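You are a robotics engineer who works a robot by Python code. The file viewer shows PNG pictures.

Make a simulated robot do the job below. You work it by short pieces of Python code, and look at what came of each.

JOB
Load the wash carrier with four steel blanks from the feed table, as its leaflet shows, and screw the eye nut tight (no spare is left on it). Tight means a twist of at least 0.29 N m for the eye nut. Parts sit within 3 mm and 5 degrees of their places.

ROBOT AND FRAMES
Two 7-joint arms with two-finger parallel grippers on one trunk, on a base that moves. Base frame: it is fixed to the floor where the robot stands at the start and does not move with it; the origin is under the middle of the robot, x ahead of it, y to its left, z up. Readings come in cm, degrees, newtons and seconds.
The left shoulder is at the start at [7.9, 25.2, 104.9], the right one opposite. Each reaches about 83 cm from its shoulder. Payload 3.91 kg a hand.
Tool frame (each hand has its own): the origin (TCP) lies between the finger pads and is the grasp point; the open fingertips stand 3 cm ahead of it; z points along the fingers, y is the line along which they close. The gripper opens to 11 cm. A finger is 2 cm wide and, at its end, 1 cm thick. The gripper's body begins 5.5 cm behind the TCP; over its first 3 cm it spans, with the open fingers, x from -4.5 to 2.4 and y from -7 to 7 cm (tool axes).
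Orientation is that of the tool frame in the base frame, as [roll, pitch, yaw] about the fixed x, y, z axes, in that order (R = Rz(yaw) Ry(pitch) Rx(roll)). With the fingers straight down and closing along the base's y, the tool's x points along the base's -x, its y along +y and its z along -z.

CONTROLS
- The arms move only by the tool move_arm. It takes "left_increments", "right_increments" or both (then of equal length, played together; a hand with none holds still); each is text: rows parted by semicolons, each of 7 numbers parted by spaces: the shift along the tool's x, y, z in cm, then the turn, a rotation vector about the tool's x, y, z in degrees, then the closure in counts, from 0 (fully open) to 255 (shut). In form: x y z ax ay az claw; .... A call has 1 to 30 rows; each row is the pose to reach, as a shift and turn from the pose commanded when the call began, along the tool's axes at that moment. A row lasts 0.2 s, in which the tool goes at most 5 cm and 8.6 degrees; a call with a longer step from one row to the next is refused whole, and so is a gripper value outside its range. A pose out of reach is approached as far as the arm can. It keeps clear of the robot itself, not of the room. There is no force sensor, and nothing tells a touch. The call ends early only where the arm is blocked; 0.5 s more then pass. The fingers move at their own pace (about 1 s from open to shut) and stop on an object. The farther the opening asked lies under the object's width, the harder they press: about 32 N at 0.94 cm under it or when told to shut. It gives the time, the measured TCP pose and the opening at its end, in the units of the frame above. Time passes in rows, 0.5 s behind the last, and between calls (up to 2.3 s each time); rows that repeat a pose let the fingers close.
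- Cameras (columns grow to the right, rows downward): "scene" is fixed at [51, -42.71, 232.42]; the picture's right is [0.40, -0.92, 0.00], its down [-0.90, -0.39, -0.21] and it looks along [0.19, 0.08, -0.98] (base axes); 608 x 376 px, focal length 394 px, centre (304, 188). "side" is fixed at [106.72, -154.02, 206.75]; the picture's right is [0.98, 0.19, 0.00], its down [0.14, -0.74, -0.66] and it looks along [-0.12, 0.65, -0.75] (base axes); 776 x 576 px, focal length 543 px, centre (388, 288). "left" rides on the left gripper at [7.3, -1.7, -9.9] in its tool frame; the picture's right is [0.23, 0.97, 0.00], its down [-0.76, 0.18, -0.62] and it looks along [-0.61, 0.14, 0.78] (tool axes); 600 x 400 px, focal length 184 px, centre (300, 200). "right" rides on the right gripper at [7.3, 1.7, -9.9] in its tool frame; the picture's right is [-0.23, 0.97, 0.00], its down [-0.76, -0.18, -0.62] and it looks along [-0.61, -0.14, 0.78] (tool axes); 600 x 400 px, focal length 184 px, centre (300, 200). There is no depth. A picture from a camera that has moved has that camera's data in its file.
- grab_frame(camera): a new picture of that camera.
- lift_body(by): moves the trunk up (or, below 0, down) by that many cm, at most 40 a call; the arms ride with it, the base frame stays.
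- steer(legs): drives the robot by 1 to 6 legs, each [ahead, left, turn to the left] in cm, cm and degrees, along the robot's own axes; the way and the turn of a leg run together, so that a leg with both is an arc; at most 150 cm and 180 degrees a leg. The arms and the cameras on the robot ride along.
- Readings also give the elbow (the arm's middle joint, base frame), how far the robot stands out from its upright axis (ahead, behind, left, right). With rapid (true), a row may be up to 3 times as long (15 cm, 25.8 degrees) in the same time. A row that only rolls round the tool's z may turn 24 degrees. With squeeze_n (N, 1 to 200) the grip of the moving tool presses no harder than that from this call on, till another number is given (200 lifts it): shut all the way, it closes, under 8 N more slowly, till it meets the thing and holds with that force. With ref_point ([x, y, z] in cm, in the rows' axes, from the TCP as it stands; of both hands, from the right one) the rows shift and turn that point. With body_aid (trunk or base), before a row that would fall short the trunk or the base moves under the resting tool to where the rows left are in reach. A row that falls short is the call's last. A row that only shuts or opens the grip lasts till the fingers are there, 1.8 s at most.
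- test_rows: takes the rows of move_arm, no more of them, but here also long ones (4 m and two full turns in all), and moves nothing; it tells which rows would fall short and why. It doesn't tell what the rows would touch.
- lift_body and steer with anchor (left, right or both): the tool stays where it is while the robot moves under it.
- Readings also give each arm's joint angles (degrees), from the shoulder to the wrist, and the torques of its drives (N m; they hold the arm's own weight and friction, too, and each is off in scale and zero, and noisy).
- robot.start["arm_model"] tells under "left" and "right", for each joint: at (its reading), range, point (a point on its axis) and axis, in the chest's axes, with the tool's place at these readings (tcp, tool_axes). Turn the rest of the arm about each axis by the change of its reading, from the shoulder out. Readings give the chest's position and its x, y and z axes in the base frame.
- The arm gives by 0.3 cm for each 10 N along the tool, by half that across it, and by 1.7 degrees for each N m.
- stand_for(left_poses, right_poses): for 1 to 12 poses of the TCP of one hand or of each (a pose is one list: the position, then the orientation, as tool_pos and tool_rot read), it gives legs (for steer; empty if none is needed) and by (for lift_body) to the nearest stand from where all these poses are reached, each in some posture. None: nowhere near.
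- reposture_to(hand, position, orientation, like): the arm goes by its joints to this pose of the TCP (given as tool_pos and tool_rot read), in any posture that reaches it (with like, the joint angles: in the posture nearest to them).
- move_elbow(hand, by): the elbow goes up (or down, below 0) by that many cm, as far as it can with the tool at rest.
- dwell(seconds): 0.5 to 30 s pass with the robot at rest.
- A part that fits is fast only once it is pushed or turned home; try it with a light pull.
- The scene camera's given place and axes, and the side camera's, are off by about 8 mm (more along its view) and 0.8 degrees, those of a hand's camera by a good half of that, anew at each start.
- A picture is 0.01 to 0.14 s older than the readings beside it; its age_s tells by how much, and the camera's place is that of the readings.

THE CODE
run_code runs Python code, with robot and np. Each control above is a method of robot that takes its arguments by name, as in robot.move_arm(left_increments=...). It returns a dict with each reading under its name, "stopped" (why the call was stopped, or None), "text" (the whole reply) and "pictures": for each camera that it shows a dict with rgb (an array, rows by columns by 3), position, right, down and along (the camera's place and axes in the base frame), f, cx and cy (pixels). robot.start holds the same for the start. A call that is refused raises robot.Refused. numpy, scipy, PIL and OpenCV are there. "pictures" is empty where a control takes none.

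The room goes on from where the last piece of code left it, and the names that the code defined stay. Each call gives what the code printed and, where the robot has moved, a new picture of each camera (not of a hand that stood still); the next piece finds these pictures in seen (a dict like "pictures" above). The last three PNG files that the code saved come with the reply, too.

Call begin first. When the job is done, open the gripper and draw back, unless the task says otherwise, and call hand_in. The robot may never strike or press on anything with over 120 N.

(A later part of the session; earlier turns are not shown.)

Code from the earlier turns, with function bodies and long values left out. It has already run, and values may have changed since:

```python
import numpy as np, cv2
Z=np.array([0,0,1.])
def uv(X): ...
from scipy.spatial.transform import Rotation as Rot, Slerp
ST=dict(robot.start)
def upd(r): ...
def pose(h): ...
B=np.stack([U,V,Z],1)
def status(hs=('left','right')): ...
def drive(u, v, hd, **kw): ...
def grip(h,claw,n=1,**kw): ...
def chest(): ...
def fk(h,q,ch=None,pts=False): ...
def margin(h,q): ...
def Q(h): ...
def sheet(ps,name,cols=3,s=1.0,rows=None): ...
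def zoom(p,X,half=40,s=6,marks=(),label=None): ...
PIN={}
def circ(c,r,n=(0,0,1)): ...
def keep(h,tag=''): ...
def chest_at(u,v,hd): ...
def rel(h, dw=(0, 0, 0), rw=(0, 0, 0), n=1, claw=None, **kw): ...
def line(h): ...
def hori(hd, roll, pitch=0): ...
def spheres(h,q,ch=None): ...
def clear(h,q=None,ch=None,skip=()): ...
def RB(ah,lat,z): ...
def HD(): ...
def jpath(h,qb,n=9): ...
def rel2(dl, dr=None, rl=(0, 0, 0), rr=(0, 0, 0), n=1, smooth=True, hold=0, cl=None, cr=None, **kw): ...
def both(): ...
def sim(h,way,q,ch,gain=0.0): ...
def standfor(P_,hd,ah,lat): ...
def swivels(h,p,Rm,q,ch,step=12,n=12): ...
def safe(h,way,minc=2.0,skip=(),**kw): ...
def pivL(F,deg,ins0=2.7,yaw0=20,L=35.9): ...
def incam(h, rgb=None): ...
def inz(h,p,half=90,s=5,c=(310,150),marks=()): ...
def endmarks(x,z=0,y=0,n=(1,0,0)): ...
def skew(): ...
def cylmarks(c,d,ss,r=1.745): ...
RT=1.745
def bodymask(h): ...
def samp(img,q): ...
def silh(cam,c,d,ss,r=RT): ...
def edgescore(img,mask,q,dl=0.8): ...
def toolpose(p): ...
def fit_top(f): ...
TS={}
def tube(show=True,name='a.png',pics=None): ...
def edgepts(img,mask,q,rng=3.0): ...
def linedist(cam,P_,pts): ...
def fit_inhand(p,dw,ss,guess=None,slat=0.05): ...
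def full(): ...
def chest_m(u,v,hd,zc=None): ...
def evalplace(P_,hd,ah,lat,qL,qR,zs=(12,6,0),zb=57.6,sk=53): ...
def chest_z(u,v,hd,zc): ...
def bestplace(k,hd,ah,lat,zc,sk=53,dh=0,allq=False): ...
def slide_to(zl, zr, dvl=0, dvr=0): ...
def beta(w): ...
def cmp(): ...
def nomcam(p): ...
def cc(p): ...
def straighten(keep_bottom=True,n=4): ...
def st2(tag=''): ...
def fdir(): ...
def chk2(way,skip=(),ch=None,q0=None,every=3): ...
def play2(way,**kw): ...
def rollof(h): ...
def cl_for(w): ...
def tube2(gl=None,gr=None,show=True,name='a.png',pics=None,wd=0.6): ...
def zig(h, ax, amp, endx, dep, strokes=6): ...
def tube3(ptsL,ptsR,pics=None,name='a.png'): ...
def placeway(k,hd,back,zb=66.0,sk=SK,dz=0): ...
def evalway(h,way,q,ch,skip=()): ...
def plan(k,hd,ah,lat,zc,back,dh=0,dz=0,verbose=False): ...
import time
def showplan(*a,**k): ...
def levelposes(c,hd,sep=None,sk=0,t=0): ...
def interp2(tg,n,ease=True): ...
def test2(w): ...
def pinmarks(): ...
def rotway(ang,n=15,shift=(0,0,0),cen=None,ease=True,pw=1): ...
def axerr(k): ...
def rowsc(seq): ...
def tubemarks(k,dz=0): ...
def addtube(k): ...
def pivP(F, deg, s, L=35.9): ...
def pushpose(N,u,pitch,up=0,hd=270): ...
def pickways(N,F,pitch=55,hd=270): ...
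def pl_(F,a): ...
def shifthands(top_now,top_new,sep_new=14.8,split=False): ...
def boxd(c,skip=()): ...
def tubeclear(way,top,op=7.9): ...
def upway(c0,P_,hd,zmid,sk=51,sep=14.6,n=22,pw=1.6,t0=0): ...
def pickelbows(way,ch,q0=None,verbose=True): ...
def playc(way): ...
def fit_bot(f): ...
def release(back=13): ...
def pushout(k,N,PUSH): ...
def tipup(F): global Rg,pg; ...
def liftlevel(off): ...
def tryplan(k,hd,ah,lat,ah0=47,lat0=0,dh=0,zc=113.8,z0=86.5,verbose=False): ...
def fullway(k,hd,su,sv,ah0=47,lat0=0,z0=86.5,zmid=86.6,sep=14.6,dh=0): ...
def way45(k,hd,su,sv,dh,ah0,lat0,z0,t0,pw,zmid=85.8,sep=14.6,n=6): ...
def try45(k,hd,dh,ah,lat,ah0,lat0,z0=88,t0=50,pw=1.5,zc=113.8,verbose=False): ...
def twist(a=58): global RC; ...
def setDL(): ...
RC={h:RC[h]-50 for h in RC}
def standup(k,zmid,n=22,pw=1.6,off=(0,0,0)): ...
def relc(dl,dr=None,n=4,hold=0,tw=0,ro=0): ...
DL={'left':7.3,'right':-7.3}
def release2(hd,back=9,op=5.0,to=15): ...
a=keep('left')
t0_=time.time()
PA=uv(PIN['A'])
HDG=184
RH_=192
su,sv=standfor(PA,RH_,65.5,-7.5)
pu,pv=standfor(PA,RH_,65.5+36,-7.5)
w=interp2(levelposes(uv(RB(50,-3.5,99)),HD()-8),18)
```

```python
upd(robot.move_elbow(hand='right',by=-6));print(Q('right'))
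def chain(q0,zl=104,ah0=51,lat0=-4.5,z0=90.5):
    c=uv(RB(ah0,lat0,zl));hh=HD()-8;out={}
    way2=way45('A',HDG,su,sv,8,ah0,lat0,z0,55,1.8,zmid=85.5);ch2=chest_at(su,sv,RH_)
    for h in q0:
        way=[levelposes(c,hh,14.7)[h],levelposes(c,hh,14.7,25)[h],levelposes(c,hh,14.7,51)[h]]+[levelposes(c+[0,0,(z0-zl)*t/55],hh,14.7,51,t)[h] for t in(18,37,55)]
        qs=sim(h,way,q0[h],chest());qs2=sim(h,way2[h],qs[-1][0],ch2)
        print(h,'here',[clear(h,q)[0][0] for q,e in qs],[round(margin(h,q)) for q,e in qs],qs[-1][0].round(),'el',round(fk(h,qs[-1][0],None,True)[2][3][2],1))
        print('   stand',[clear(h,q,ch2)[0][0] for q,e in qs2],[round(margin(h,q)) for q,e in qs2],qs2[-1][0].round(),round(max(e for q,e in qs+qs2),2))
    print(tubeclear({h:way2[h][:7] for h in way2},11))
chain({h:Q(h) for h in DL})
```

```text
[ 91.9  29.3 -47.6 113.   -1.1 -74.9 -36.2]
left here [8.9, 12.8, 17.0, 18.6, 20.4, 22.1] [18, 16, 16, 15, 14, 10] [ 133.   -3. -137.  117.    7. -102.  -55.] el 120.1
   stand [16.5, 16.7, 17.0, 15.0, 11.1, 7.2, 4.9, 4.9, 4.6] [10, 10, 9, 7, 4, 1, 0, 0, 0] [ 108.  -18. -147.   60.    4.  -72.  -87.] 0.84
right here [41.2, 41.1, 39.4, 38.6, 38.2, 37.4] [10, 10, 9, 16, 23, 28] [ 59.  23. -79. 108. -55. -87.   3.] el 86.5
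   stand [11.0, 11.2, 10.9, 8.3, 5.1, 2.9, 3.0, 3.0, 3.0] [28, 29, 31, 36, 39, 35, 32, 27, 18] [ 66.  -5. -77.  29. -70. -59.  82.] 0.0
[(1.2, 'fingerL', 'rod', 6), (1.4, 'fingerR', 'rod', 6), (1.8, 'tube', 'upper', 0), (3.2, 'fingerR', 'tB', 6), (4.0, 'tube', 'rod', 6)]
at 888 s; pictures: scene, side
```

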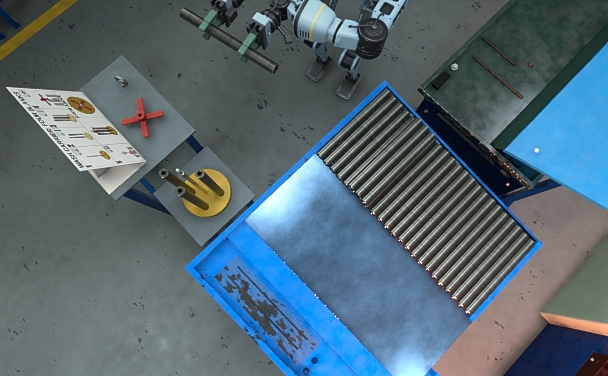

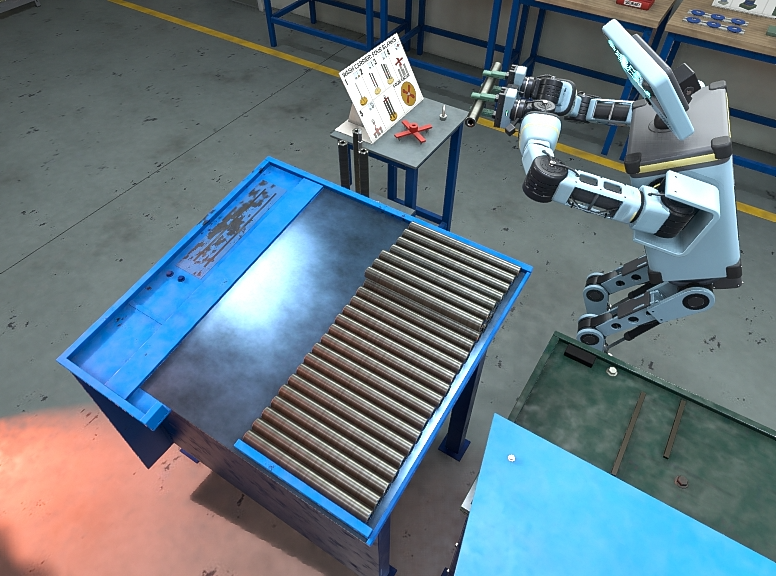

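```python
AH0,LAT0,Z0,ZL=50.5,-2.5,90.5,105
w=interp2(levelposes(uv(RB(AH0+2,LAT0,ZL)),HD()-8),14);chk2(w);play2(w);st2('level')
twist(58)
f_=B.T@fdir()
w=rotway(60,n=16,shift=np.array([0,0,Z0-ZL])-2*f_);chk2(w);tc=tubeclear(w,11.4);print(tc[:2]);assert tc[0][0]>4
playc(w);RC={h:RC[h]-60 for h in RC};st2('60');setDL()
upd(robot.move_elbow(hand='left',by=float(110.5-ST['left_elbow'][2])));st2('elbow');setDL()
tube2(0.1,0.2,wd=0.6);status();print('foot below R',fit_bot(TS['fr']))
DEP={'left':float(TS['fl']['c'][2]),'right':float(TS['fr']['c'][2])}
ch=chest_at(su,sv,RH_);way=way45('A',HDG,su,sv,8,AH0,LAT0,Z0,60,1.8,zmid=85.5)
for h in way:
    qs=sim(h,way[h],Q(h),ch);print(h,[clear(h,q_,ch)[0][0] for q_,e in qs],[round(margin(h,q_)) for q_,e in qs],qs[-1][0].round())
print(tubeclear({h:way[h][:7] for h in way},11))
```

```text
left minclear (9.0, 'upper', 'row1b') margin 17 err 0.0 end q [ 115.   27. -104.  127.  -10.  -93.   11.] end p [109.48  37.95 105.  ] elbow [132.06   9.41 111.32]
right minclear (39.1, 'body', 'feed') margin 14 err 0.0 end q [ 74.  22. -66. 130. -35. -99. -27.] end p [108.54  52.68 105.  ] elbow [123.08  81.94  92.34]
level 891.5 L [109.47  38.08 105.18] R [108.71  52.74 105.14] d [  0.76 -14.66   0.04] skew [89.8, 89.9] open 3.47 3.5 tq7 -0.09 -0.06
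twist 895.0 L [109.47  38.03 105.18] R [108.73  52.59 105.48] d [  0.74 -14.56  -0.3 ] skew [39.8, 39.4] open 7.94 7.74 tq7 -4.52 -3.69
wind-up {'left': 7.7, 'right': -7.5} by torque [np.float64(-7.7), np.float64(-6.3)]
left minclear (16.4, 'fore', 'row1b') margin 9 err 0.0 end q [ 135.   -0. -138.  121.    6. -103.  -59.] end p [111.18  41.69  97.07] elbow [127.45  23.45 120.7 ]
right minclear (34.4, 'body', 'feed') margin 9 err 0.0 end q [ 60.  19. -81. 106. -55. -90.   7.] end p [111.    49.24  84.59] elbow [129.69  81.45  85.87]
[(18.2, 'tube', 'feed', 0), (24.0, 'fingerL', 'feed', 3)]
60 898.6 L [111.12  41.66  97.25] R [110.97  49.18  84.68] d [ 0.15 -7.52 12.57] skew [22.2, 82.2] open 8.43 8.08 tq7 -4.55 -3.84
wind-up {'left': 5.7, 'right': -5.9} by torque [np.float64(-7.7), np.float64(-6.5)]
elbow 899.7 L [111.12  41.51  96.89] R [110.91  49.34  84.41] d [ 0.21 -7.83 12.48] skew [20.4, 83.3] open 8.21 8.13 tq7 -4.18 -3.44
wind-up {'left': 7.5, 'right': -4.8} by torque [np.float64(-7.1), np.float64(-5.8)]
t 899.7 depth L 0.1 R -0.1 top above L 12.09 dir [-0.005 -0.532  0.847] bottom [111.14  54.11  76.7 ] open 8.21 8.13
t 899.7 robot uv [160.61  54.14] head_uv 192.4 trunk [-39.4, 12.0] out [54.9, 29.2, 38.5, 39.0] chest [155.81  53.29 114.14]
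left p [111.12  41.51  96.89] x [-0.035  0.347  0.937] y [-0.081  0.934 -0.349] z [-0.996 -0.088 -0.004] open 8.21 
   q [114.7, 14.9, -119.0, 120.7, -13.0, -101.8, -86.0] tq [23.6, -0.8, 7.32, 0.09, -1.71, -1.53, -4.18] elbow [129.04  15.54 110.28]
right p [110.91  49.34  84.41] x [-0.066  0.991 -0.117] y [ 0.008 -0.116 -0.993] z [-0.998 -0.066  0.   ] open 8.13 
   q [60.4, 18.8, -82.1, 105.1, -54.7, -90.2, 5.6] tq [19.68, -1.21, 5.69, 5.46, -2.08, -0.44, -3.44] elbow [129.76  81.28  86.15]
foot below R (np.float64(9.539999999999969), np.float32(65.41604))
left [7.1, 7.7, 8.8, 10.1, 11.0, 7.3, 4.8, 4.6, 4.6] [13, 13, 15, 19, 24, 21, 18, 16, 13] [ 102.  -10. -131.   60.  -11.  -72.  -98.]
right [13.0, 12.9, 11.6, 9.0, 5.6, 3.2, 3.0, 3.0, 3.0] [26, 27, 29, 34, 37, 34, 32, 27, 17] [ 67.  -6. -79.  26. -68. -59.  84.]
[(1.0, 'fingerR', 'rod', 6), (1.2, 'fingerL', 'rod', 6), (3.2, 'fingerR', 'tB', 6), (3.8, 'fingerL', 'tB', 5), (4.0, 'tube', 'rod', 6)]
at 900 s; pictures: scene, right, left, side, a.png
```

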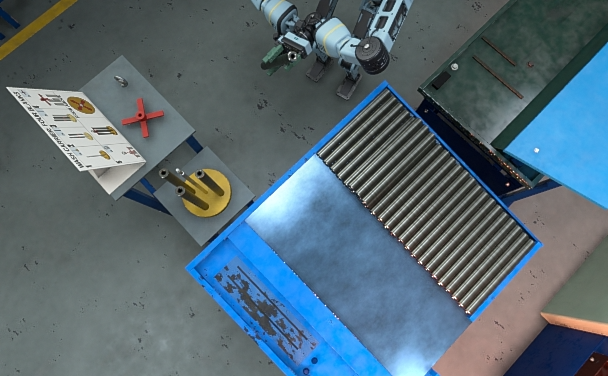

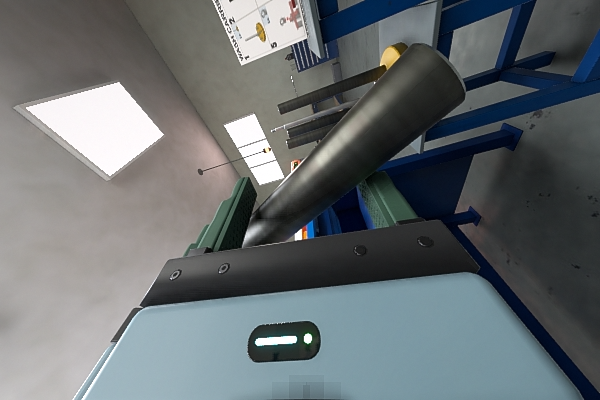

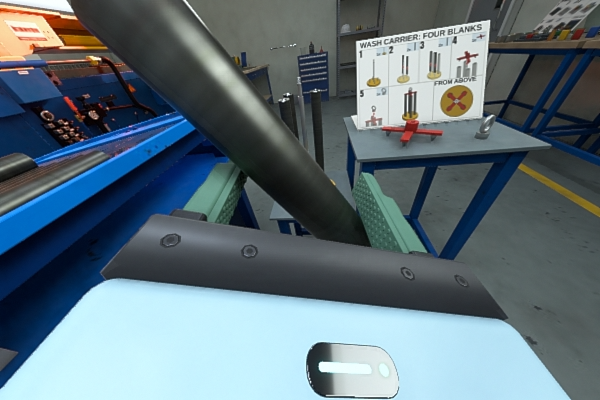

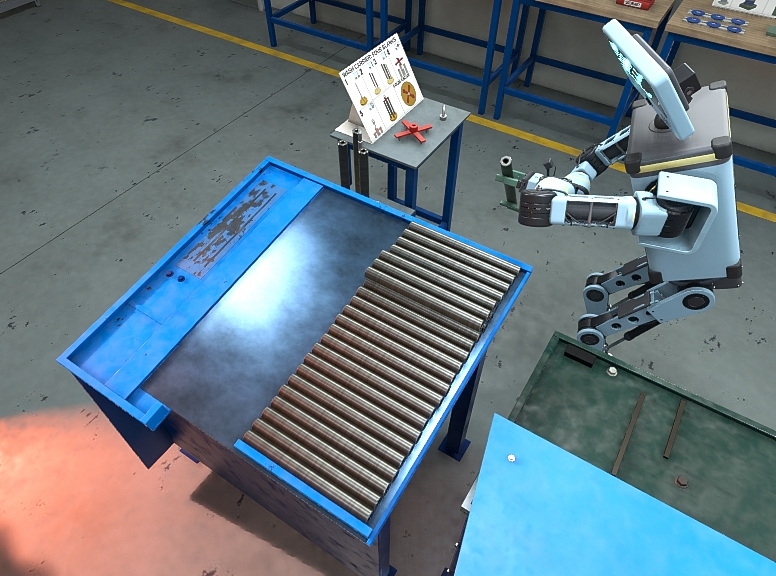

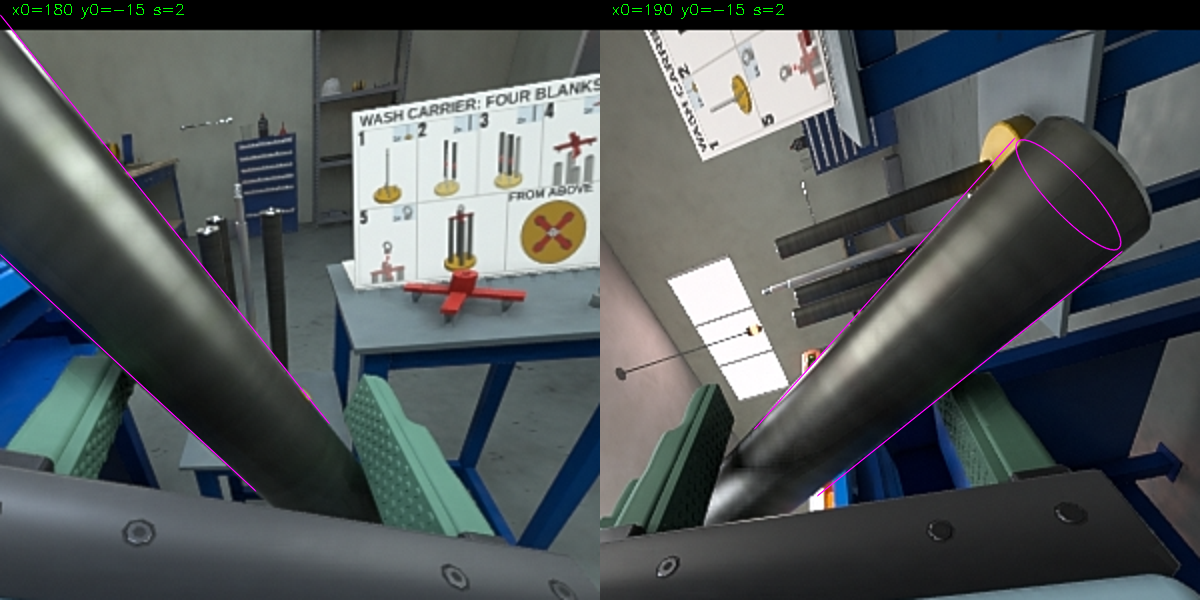

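```python
drive(su,sv,HD());st2('stand');status()
f_=B.T@fdir();r0={h:rollof(h) for h in DL}
rel2((0,0,0),rl=f_*7.2,rr=-f_*6.6,n=1,hold=1);st2('retwist');RC={'left':r0['left']-7.2,'right':r0['right']+6.6};setDL()
tube2(0.1,0.0,wd=0.5);sb=fit_bot(TS['fr'])[0];print('foot below R',sb)
DEP={'left':float(TS['fl']['c'][2]),'right':float(TS['fr']['c'][2])}
w=standup('A',67.6+sb+7.35,n=16,pw=1.7,off=-0.3*f_);chk2(w);print(tubeclear(w,11.3,8.2));print(test2(w))
```

```text
stand 902.4 L [75.41 33.97 97.06] R [75.31 41.48 84.33] d [ 0.1  -7.51 12.73] skew [22.2, 82.9] open 8.38 8.2 tq7 -4.45 -3.77
t 902.4 robot uv [124.98  46.94] head_uv 192.4 trunk [-39.5, 11.9] out [54.9, 29.2, 38.4, 38.9] chest [120.2   45.79 114.13]
left p [75.41 33.97 97.06] x [-0.037  0.376  0.926] y [-0.075  0.923 -0.378] z [-0.997 -0.083 -0.006] open 8.38 
   q [115.6, 14.8, -119.4, 121.1, -12.3, -101.5, -87.3] tq [23.7, 0.7, 7.11, -0.78, -1.65, -1.62, -4.45] elbow [ 93.44   8.1  110.83]
right p [75.31 41.48 84.33] x [-0.067  0.99  -0.124] y [ 0.008 -0.123 -0.992] z [-0.998 -0.068  0.   ] open 8.2 
   q [60.2, 18.7, -81.8, 105.2, -54.9, -90.2, 5.7] tq [19.64, -0.15, 5.59, 4.84, -2.05, -0.35, -3.77] elbow [93.88 73.81 86.04]
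retwist 903.2 L [75.49 34.03 97.09] R [75.24 41.65 84.35] d [ 0.25 -7.62 12.74] skew [21.7, 83.8] open 8.43 8.32 tq7 -4.52 -3.79
wind-up {'left': 7.7, 'right': -5.7} by torque [np.float64(-7.7), np.float64(-6.4)]
t 903.2 depth L 0.1 R -0.0 top above L 11.23 dir [-0.    -0.523  0.852] bottom [75.35 46.79 76.  ] open 8.43 8.32
foot below R 10.479999999999949
left minclear (5.2, 'body', 'tB') margin 13 err 0.0 end q [ 115.   -6. -126.   77.   -5.  -78. -106.] end p [60.32 40.55 92.85] elbow [ 90.71  19.38 109.84]
right minclear (2.9, 'cam', 'upper') margin 25 err 0.0 end q [ 66.  10. -74.  67. -57. -67.  54.] end p [60.22 40.54 78.01] elbow [91.55 68.04 87.66]
[(1.3, 'fingerR', 'rod', 15), (1.6, 'fingerL', 'rod', 15), (3.2, 'fingerR', 'tB', 15), (3.8, 'fingerL', 'tB', 12), (4.2, 'tube', 'rod', 15)]
every row is in reach
at 905 s; pictures: scene, right, left, side, a.png
```

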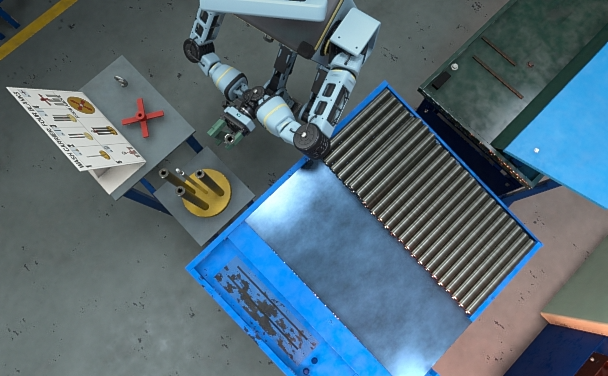

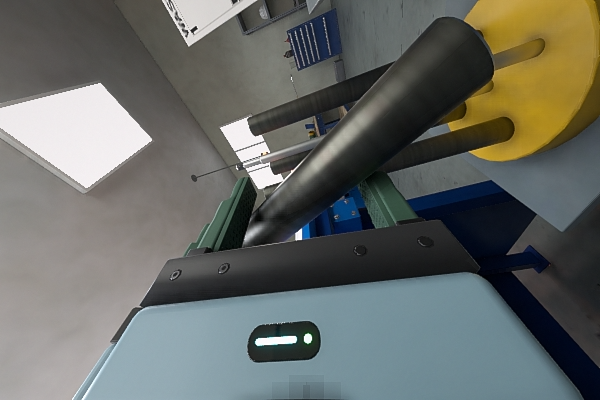

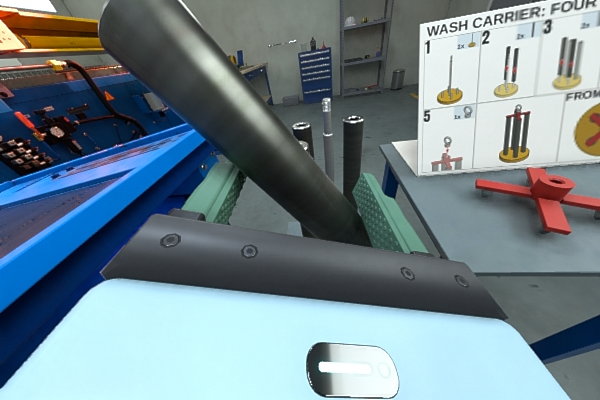

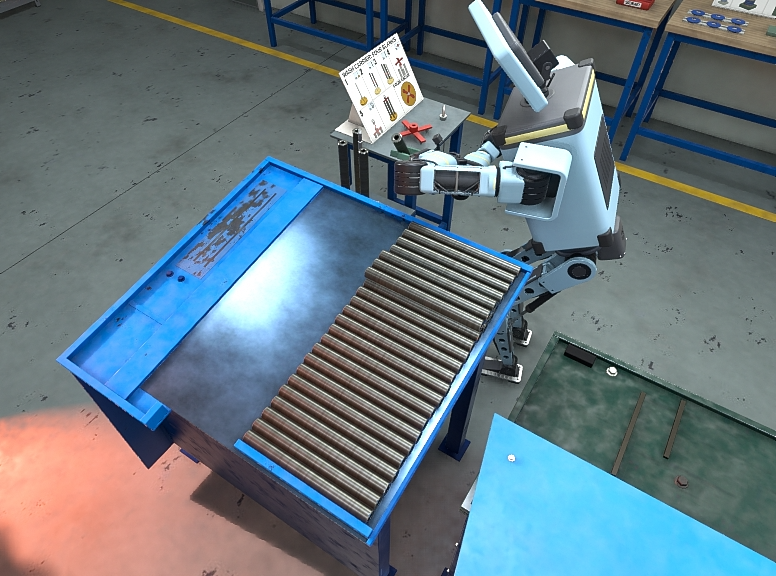

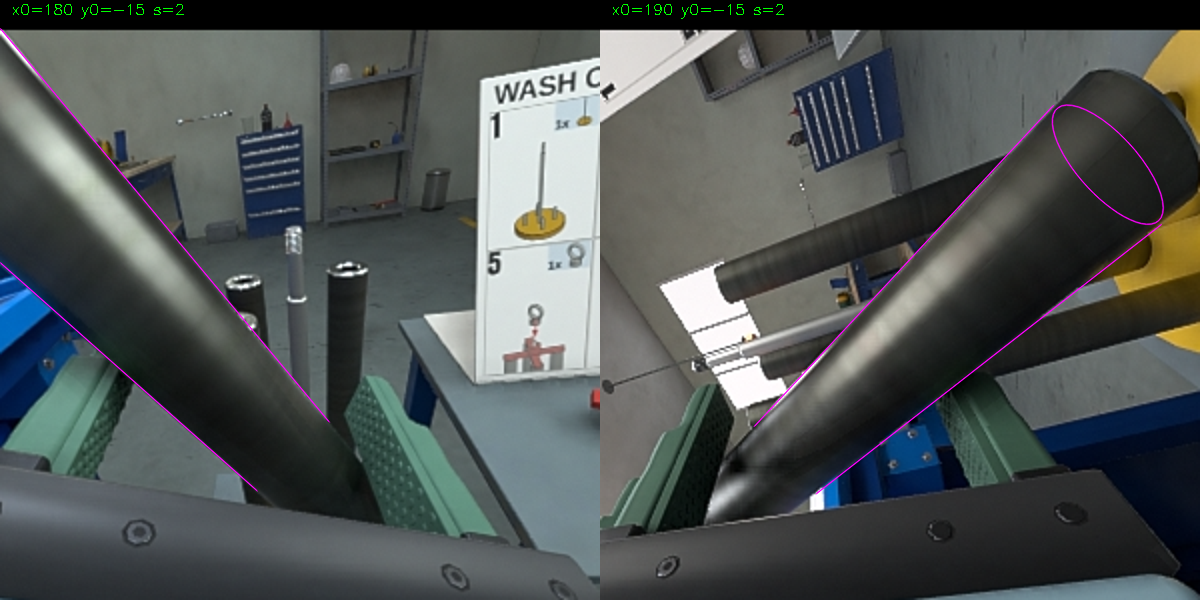

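```python
DL={'left':7.7,'right':-6.4}
playc(w);st2('up')
for h in w: print(h,'err',(uv(pose(h)[0])-uv(w[h][-1][0])).round(2),(B.T@Rot.from_matrix(pose(h)[1]@w[h][-1][1].T).as_rotvec(degrees=True)).round(1))
TS['d']=Z.copy();tube();el,er=axerr('A');sb=fit_bot(TS['fr']);print('err L',el.round(2),'R',er.round(2),PA,sb,clear('left'),clear('right'))
```

```text
up 911.1 L [60.32 40.48 92.82] R [60.46 40.27 77.9 ] d [-0.14  0.21 14.92] skew [52.9, 51.2] open 8.22 8.2 tq7 -4.27 -3.74
left err [ 0.   -0.07 -0.03] [-0.4  0.1  0.3]
right err [ 0.24 -0.27 -0.11] [-1.7 -0.4  0.3]
t 911.1 inhand L [-0.02 -0.01 -0.    0.01  0.02] R [-0.01  0.04  0.02  0.04  0.01] top above L 9.85 tilt deg (u,v) [-0.63  0.51] bottom [60.58 40.25 66.75] open 8.22 8.2
err L [-0.4   0.02  0.  ] R [-0.49  0.24  0.  ] [59.92 40.52 63.59] (np.float64(11.119999999999935), np.float32(66.28531)) [(5.2, 'body', 'tB'), (9.8, 'body', 'rod')] [(3.2, 'cam', 'upper'), (4.8, 'body', 'tB')]
at 911 s; pictures: scene, right, left, side, a.png
```

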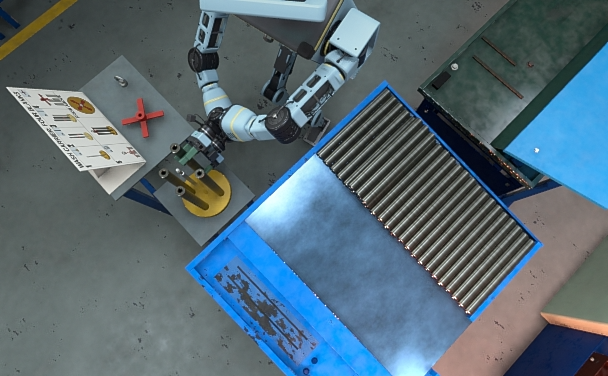

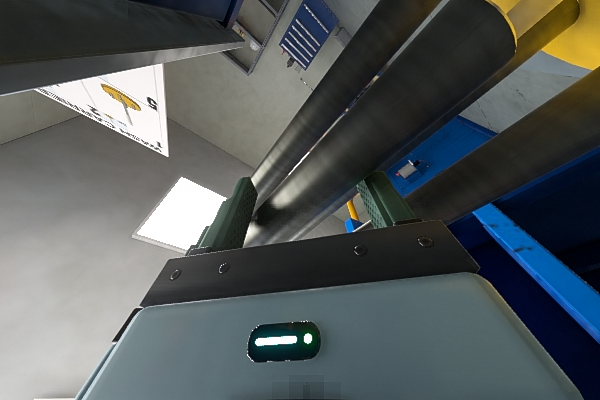

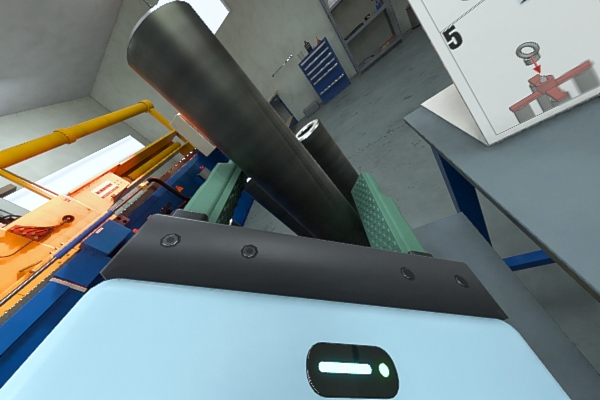

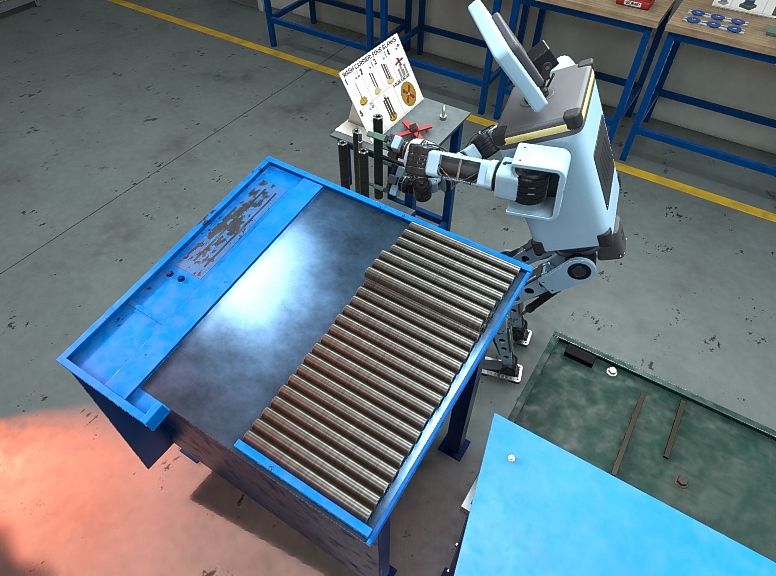

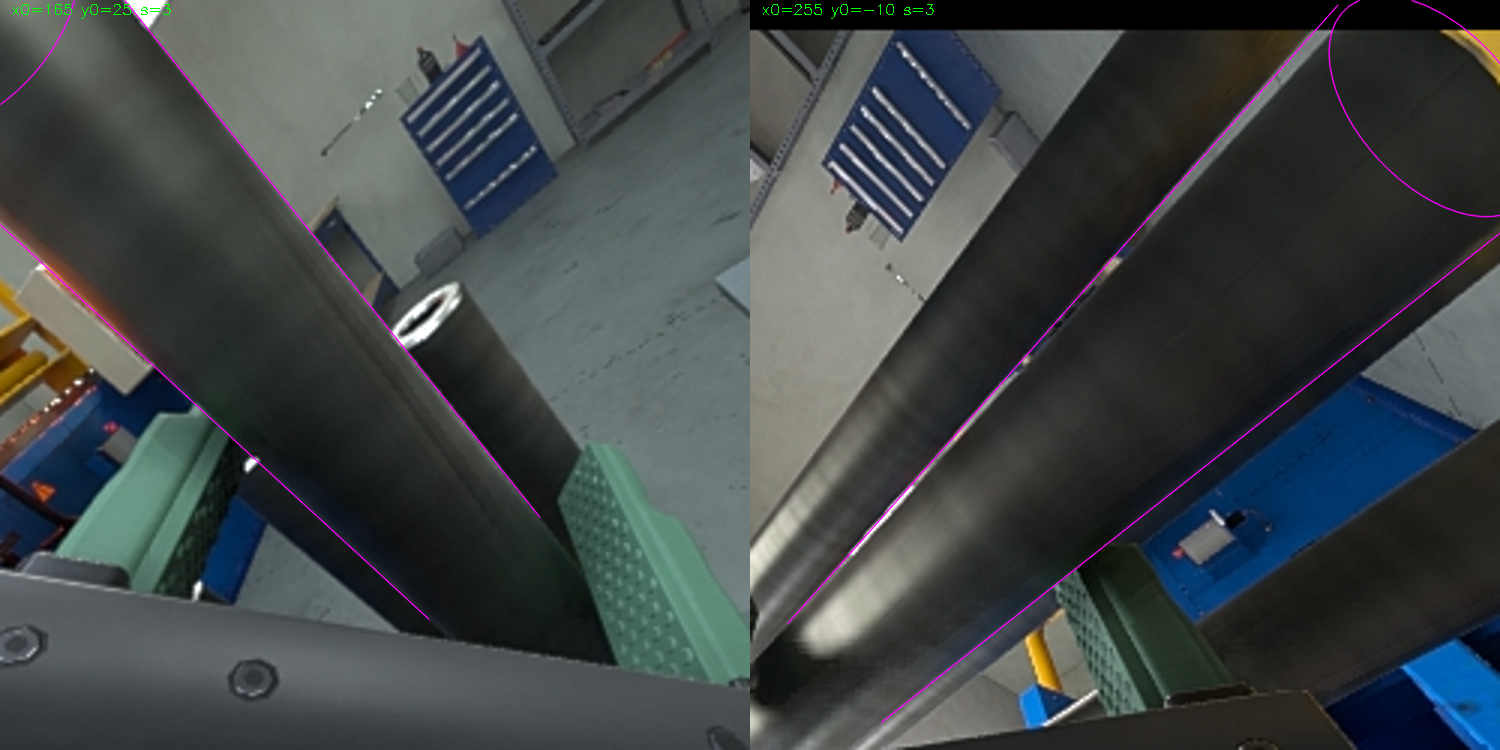

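```python
def axerr2(k):
    P_=B.T@PIN[k];o=[]
    for h in('left','right'):
        p,Rm=pose(h);w_=B.T@(p+Rm[:,2]*DEP[h]);o.append(np.array([P_[0]-w_[0],P_[1]-w_[1],0]))
    return o
DEP={'left':0.0,'right':-0.05}
el,er=axerr2('A')
relc(el*0.8+[0,0,-1.7],er*0.8+[0,0,-1.7],n=8);st2('low')
tube2(0.0,-0.05,wd=0.3);el,er=axerr2('A');print('err L',el.round(2),'R',er.round(2),'foot err',(er+(er-el)*0.78).round(2),fit_bot(TS['fr']))
f=TS['fr'];b=TS['b'];sheet([zoom(b,np.array([490,60]),70,5,marks=[circ(PIN['A'],0.4,Z),circ(TS['bot'],RT,TS['d'])])],'b.png',cols=1)
```

```text
low 913.2 L [59.84 40.48 91.13] R [59.84 40.51 76.39] d [ 0.   -0.03 14.74] skew [52.8, 51.5] open 8.28 8.15 tq7 -4.41 -3.57
t 913.2 depth L 0.1 R -0.05 top above L 9.79 dir [-0.015 -0.006  1.   ] bottom [60.1  40.6  65.02] open 8.28 8.15
err L [0.08 0.03 0.  ] R [0.03 0.01 0.  ] foot err [-0.01 -0.01  0.  ] (np.float64(11.279999999999932), np.float32(62.31469))
at 913 s; pictures: scene, right, left, side, a.png, b.png
```

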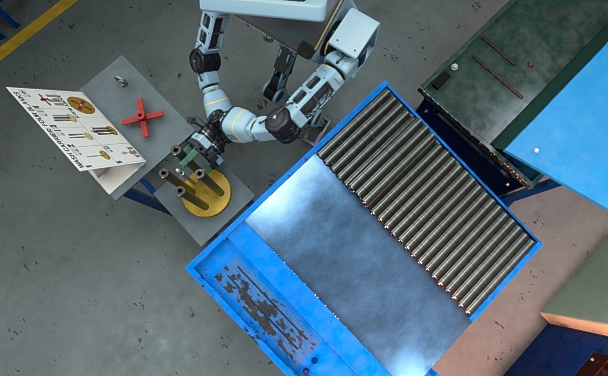

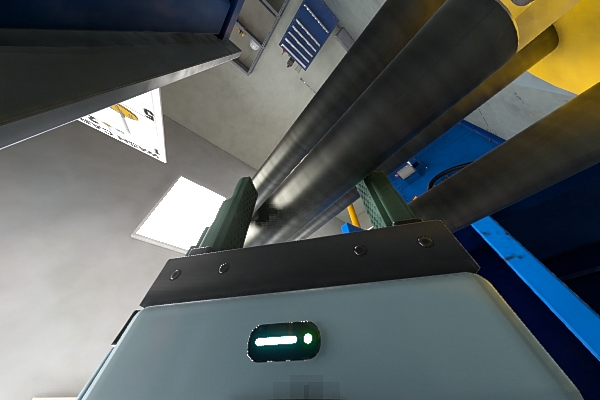

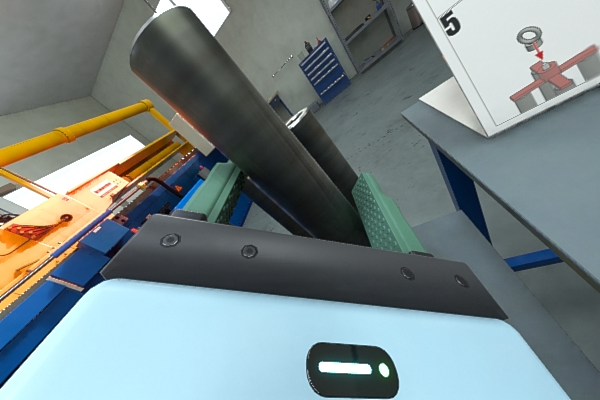

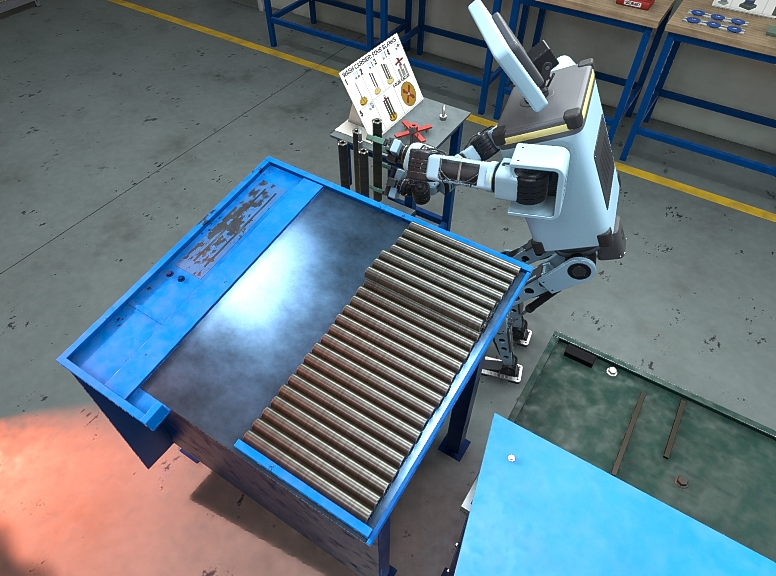

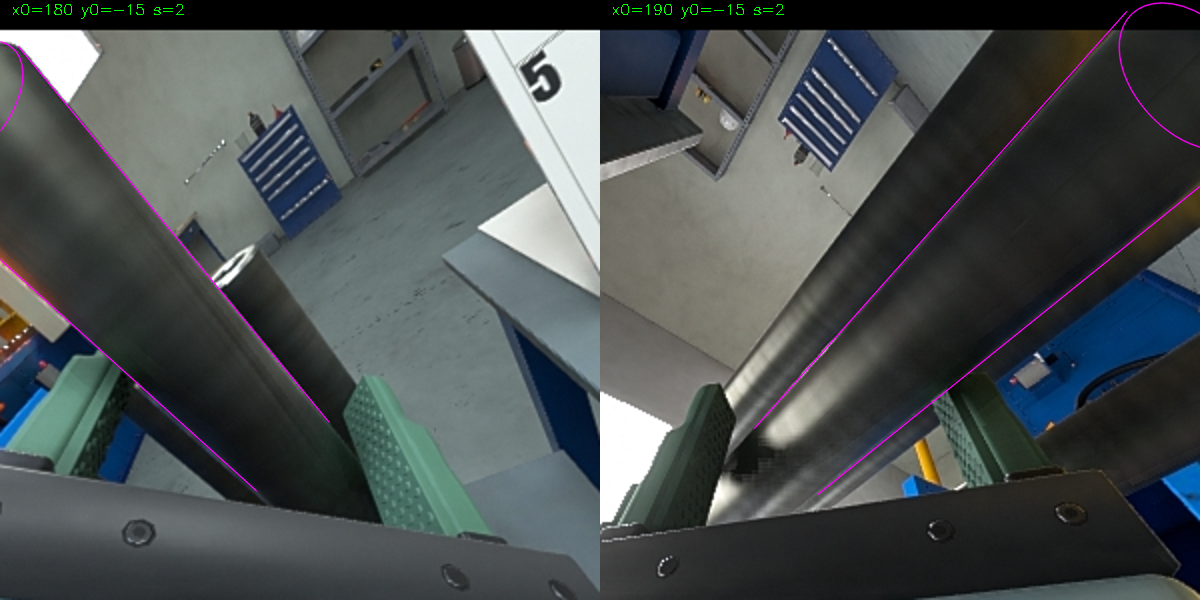

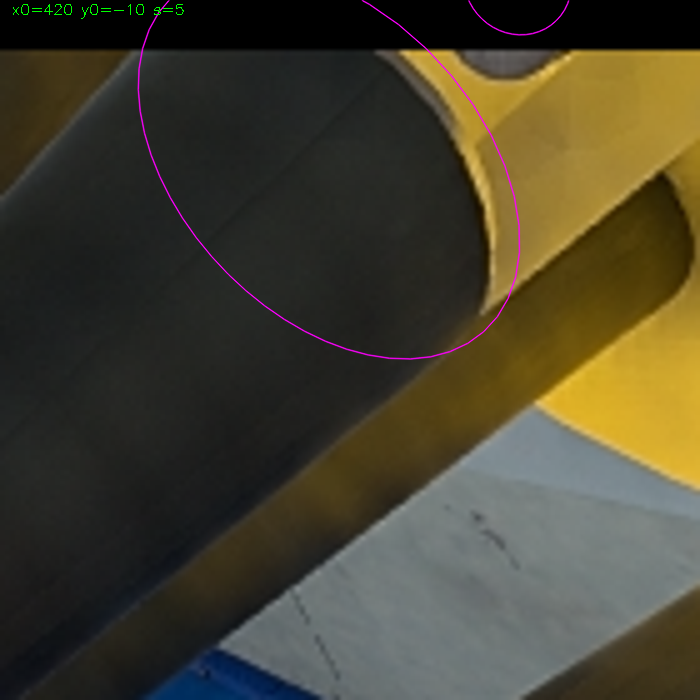

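```python
relc([0,0,-4.0],n=10);st2('in')
tube2(0.05,-0.05,wd=0.3,show=False);el,er=axerr2('A');zb=TS['bot'][2];print('err L',el.round(2),'R',er.round(2),'z',zb)
if zb<61.8:
    dz=-(zb-57.8)-0.6
    relc(el*0.6+[0,0,dz],er*0.6+[0,0,dz],n=10);st2('seat')
tube2(0.05,-0.05,wd=0.4);el,er=axerr2('A');print('err L',el.round(2),'R',er.round(2));print(clear('left'),clear('right'))
```

```text
in 915.6 L [59.89 40.59 87.16] R [59.95 40.44 72.43] d [-0.06  0.15 14.73] skew [52.7, 51.5] open 8.27 8.15 tq7 -4.39 -3.63
t 915.6 depth L 0.15 R 0.05 top above L 9.65 dir [-0.012  0.005  1.   ] bottom [60.06 40.46 60.97] open 8.27 8.15
err L [ 0.03 -0.07  0.  ] R [-0.08  0.07  0.  ] z 60.96762916312961
seat 917.9 L [59.99 40.57 84.17] R [60.01 40.49 69.36] d [-0.02  0.08 14.81] skew [52.6, 51.6] open 8.34 8.11 tq7 -4.35 -3.6
t 917.9 depth L 0.15 R 0.05 top above L 9.59 dir [-0.008 -0.002  1.   ] bottom [60.11 40.5  57.87] open 8.34 8.11
err L [-0.07 -0.05  0.  ] R [-0.14  0.03  0.  ]
[(4.9, 'body', 'tB'), (5.2, 'body', 'upper')] [(3.0, 'cam', 'upper'), (4.6, 'body', 'tB')]
at 918 s; pictures: scene, right, left, side, a.png
```

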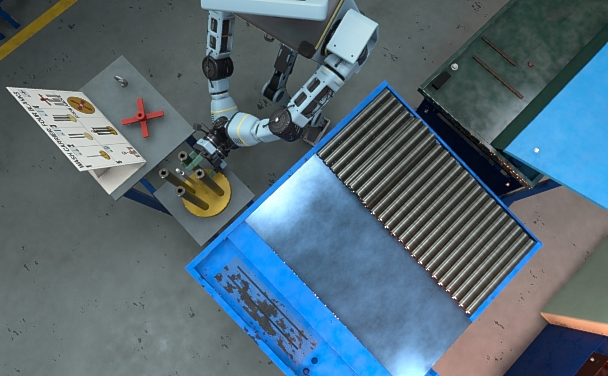

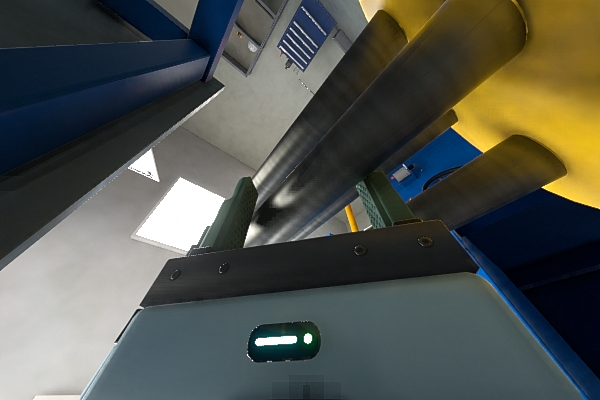

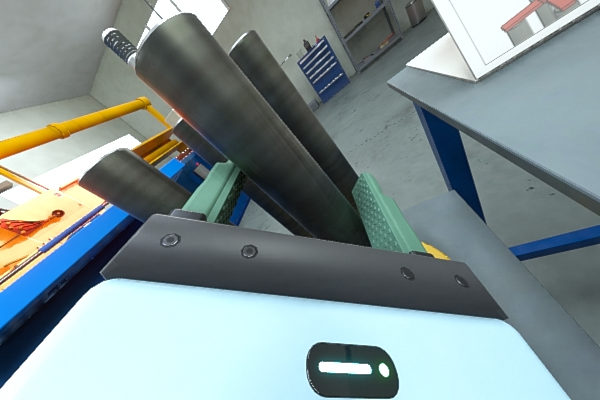

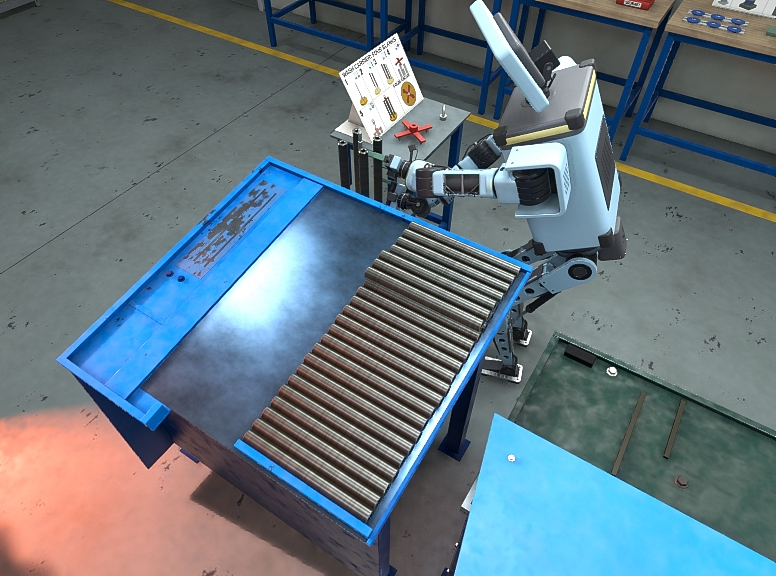

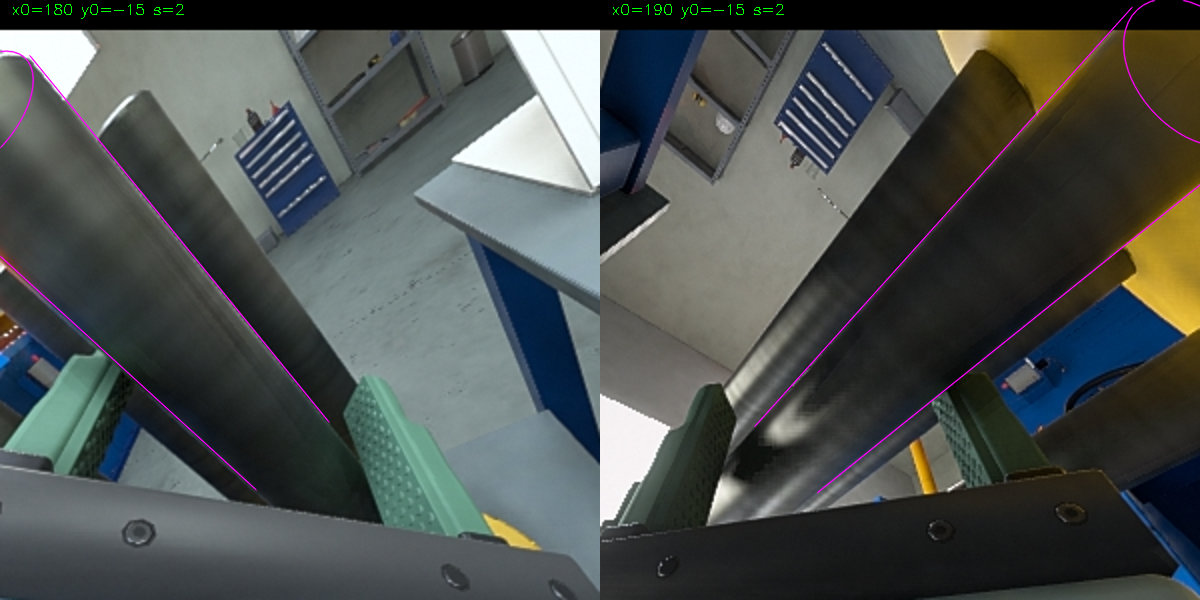

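```python
f_=B.T@fdir()
for h,ro in(('left',-29),('right',209)):
    p,Rm=pose(h);Rn=Rot.from_rotvec(fdir()*np.radians((rollof(h)-ro+180)%360-180)).as_matrix()@Rm
    qs=sim(h,[(p+Z*2.2,Rn),(p+Z*2.2-B@f_*4.5,Rn),(p+Z*2.2-B@f_*9,Rn)],Q(h),chest());cs=[clear(h,q)[0] for q,e in qs];print(h,cs,[round(margin(h,q)) for q,e in qs]);assert min(cs)[0]>2.0
release(9);addtube('A');status()
a=keep('left')
sheet([zoom(a,PIN['A']+Z*26,110,3,marks=sum([tubemarks(k,0.25) for k in 'ABCD'],[]))],'a.png',cols=1)
```

```text
left [(4.7, 'body', 'tB'), (3.0, 'upper', 'feed'), (1.7, 'upper', 'feed')] [19, 22, 24]
Traceback (most recent call last):
  File "code149", line 4, in <module>
    qs=sim(h,[(p+Z*2.2,Rn),(p+Z*2.2-B@f_*4.5,Rn),(p+Z*2.2-B@f_*9,Rn)],Q(h),chest());cs=[clear(h,q)[0] for q,e in qs];print(h,cs,[round(margin(h,q)) for q,e in qs]);assert min(cs)[0]>2.0
                                                                                                                                                                           ^^^^^^^^^^^^^^
AssertionError
at 918 s; pictures: none, as the robot has not moved
```

```python
p,Rm=pose('left');Rn=Rot.from_rotvec(fdir()*np.radians(-11)).as_matrix()@Rm
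q=sim('left',[(p,Rn)],Q('left'),chest())[0][0];print(clear('left',q));assert clear('left',q)[0][0]>3.5
rel2((0,0,0.6),rl=-f_*18,rr=f_*18,n=6,cl=cl_for(7.6),cr=cl_for(7.6));st2('free')
upd(robot.move_elbow(hand='left',by=4));print(Q('left'),clear('left'))
for h in DL:
    p,Rm=pose(h);qs=sim(h,[(p+Z*1-B@f_*4.5,Rm),(p+Z*2-B@f_*9,Rm)],Q(h),chest());cs=[clear(h,q)[0] for q,e in qs];print(h,cs,[round(margin(h,q)) for q,e in qs]);assert min(cs)[0]>2.5
rel2(-f_*9+[0,0,2],n=8);st2('back');addtube('A');status()
a=keep('left')
sheet([zoom(a,PIN['A']+Z*26,110,3,marks=sum([tubemarks(k,0.25) for k in 'ABCD'],[]))],'a.png',cols=1)
```

```text
[(4.7, 'body', 'tB'), (4.9, 'body', 'upper')]
free 920.3 L [59.91 40.6  83.97] R [59.87 40.67 69.01] d [ 0.04 -0.07 14.96] skew [42.1, 40.6] open 7.55 7.62 tq7 0.02 -0.16
[ 103.   -11.8 -132.2   60.7   -9.3  -74.6  -88.8] [(4.7, 'body', 'tB'), (4.7, 'body', 'upper')]
left [(5.0, 'body', 'upper'), (7.0, 'body', 'upper')] [14, 16]
right [(3.9, 'body', 'upper'), (5.7, 'body', 'upper')] [28, 32]
back 923.3 L [68.79 41.14 86.15] R [68.71 41.3  71.05] d [ 0.08 -0.16 15.1 ] skew [42.1, 40.6] open 7.55 7.62 tq7 0.03 -0.06
t 923.3 robot uv [124.94  46.92] head_uv 192.4 trunk [-39.5, 11.9] out [59.8, 29.3, 31.5, 35.0] chest [120.34  45.84 114.06]
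left p [68.79 41.14 86.15] x [-0.042  0.669  0.742] y [-0.09   0.737 -0.67 ] z [-0.995 -0.095  0.029] open 7.55 
   q [103.5, -3.6, -125.5, 86.6, -14.6, -92.4, -97.8] tq [17.95, -1.86, 6.83, 0.93, -0.71, -0.67, 0.03] elbow [ 92.22  18.36 103.15]
right p [68.71 41.3  71.05] x [-0.047  0.649 -0.759] y [ 0.028 -0.759 -0.651] z [-0.999 -0.052  0.017] open 7.62 
   q [56.1, 9.1, -77.3, 67.3, -65.1, -73.7, 71.7] tq [16.81, -3.14, 3.96, 6.6, -0.77, -0.68, -0.06] elbow [96.35 68.45 84.02]
at 923 s; pictures: scene, right, left, side, a.png
```

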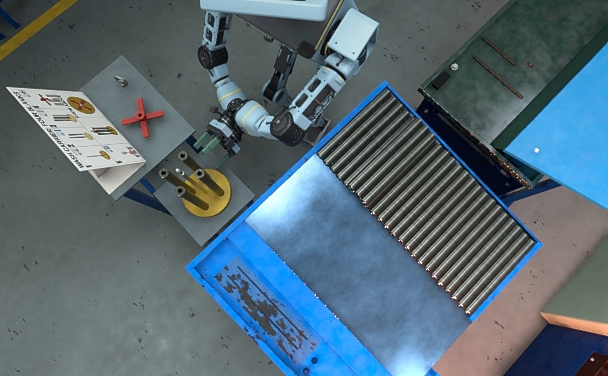

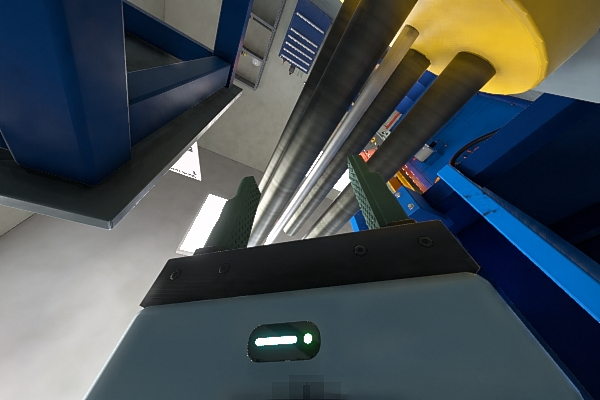

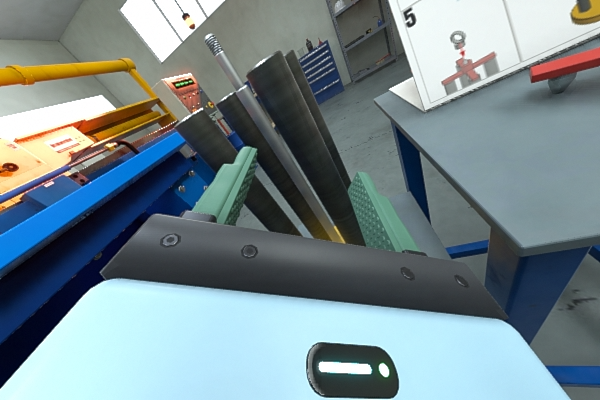

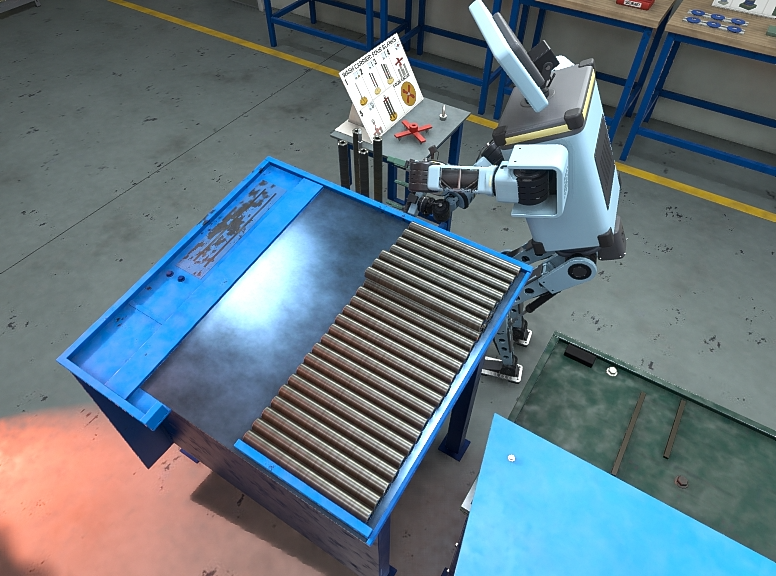

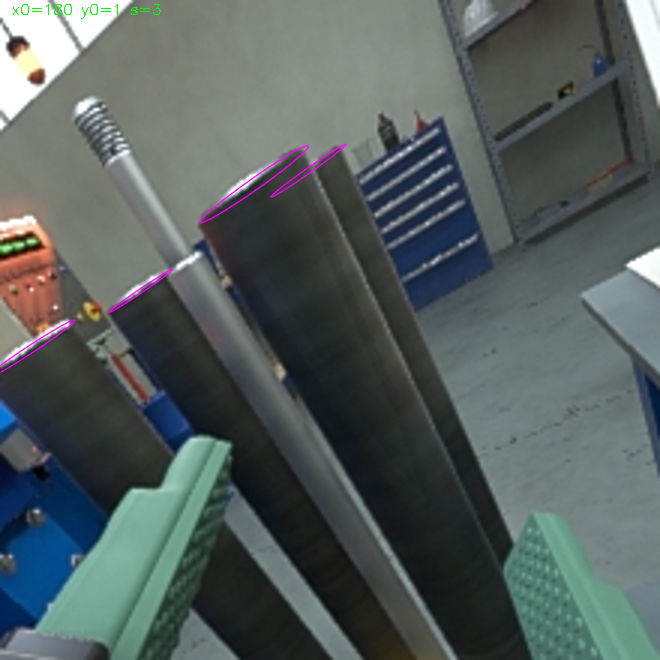

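```python
upd(robot.steer(legs=[[-38.0,0.0,0.0]]))
DEP={'left':0.0,'right':0.0}
w=interp2(levelposes(uv(RB(56,0,114)),HD(),sep=28),24);chk2(w);play2(w);status()
print(robot.start['left_joint angles'],robot.start['right_joint angles'],robot.start['right_tool_pos'],robot.start['right_tool_rot'])
```

```text
left minclear (3.8, 'upper', 'row1b') margin 14 err 0.0 end q [ 99.  38. -68. 130.  -4. -88. -17.] end p [110.54  29.3  114.  ] elbow [139.14   5.44 105.3 ]
right minclear (32.8, 'body', 'feed') margin 14 err 0.0 end q [ 93.  35. -62. 130.  -7. -88. -23.] end p [104.62  56.66 114.  ] elbow [121.1   89.29 102.59]
t 931.8 robot uv [162.35  54.82] head_uv 192.2 trunk [-39.5, 12.0] out [59.5, 29.3, 50.7, 49.6] chest [157.9   53.96 114.03]
left p [110.51  29.26 113.76] x [ 0.211 -0.977 -0.002] y [ 0.004 -0.001  1.   ] z [-0.977 -0.211  0.003] open 7.55 
   q [97.5, 37.8, -67.4, 129.7, -5.2, -88.1, -17.5] tq [16.4, -0.14, 7.66, 1.59, -0.74, 0.24, -0.03] elbow [139.27   5.65 104.81]
right p [104.37  56.64 114.06] x [-0.211  0.977 -0.   ] y [-0. -0. -1.] z [-0.977 -0.211  0.   ] open 7.62 
   q [93.5, 35.2, -62.3, 128.9, -6.3, -87.8, -22.3] tq [20.58, 0.3, 7.67, 0.65, -0.69, 0.63, -0.03] elbow [120.93  88.87 102.91]
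[25.8, 112.4, 17.2, 108.3, 114.0, -91.5, 23.4] [39.7, 119.2, 21.1, 125.7, -50.2, 93.3, -139.2] [33.32, -35.51, 107.1] [179.9, 0.0, -180.0]
at 932 s; pictures: scene, right, left, side
```

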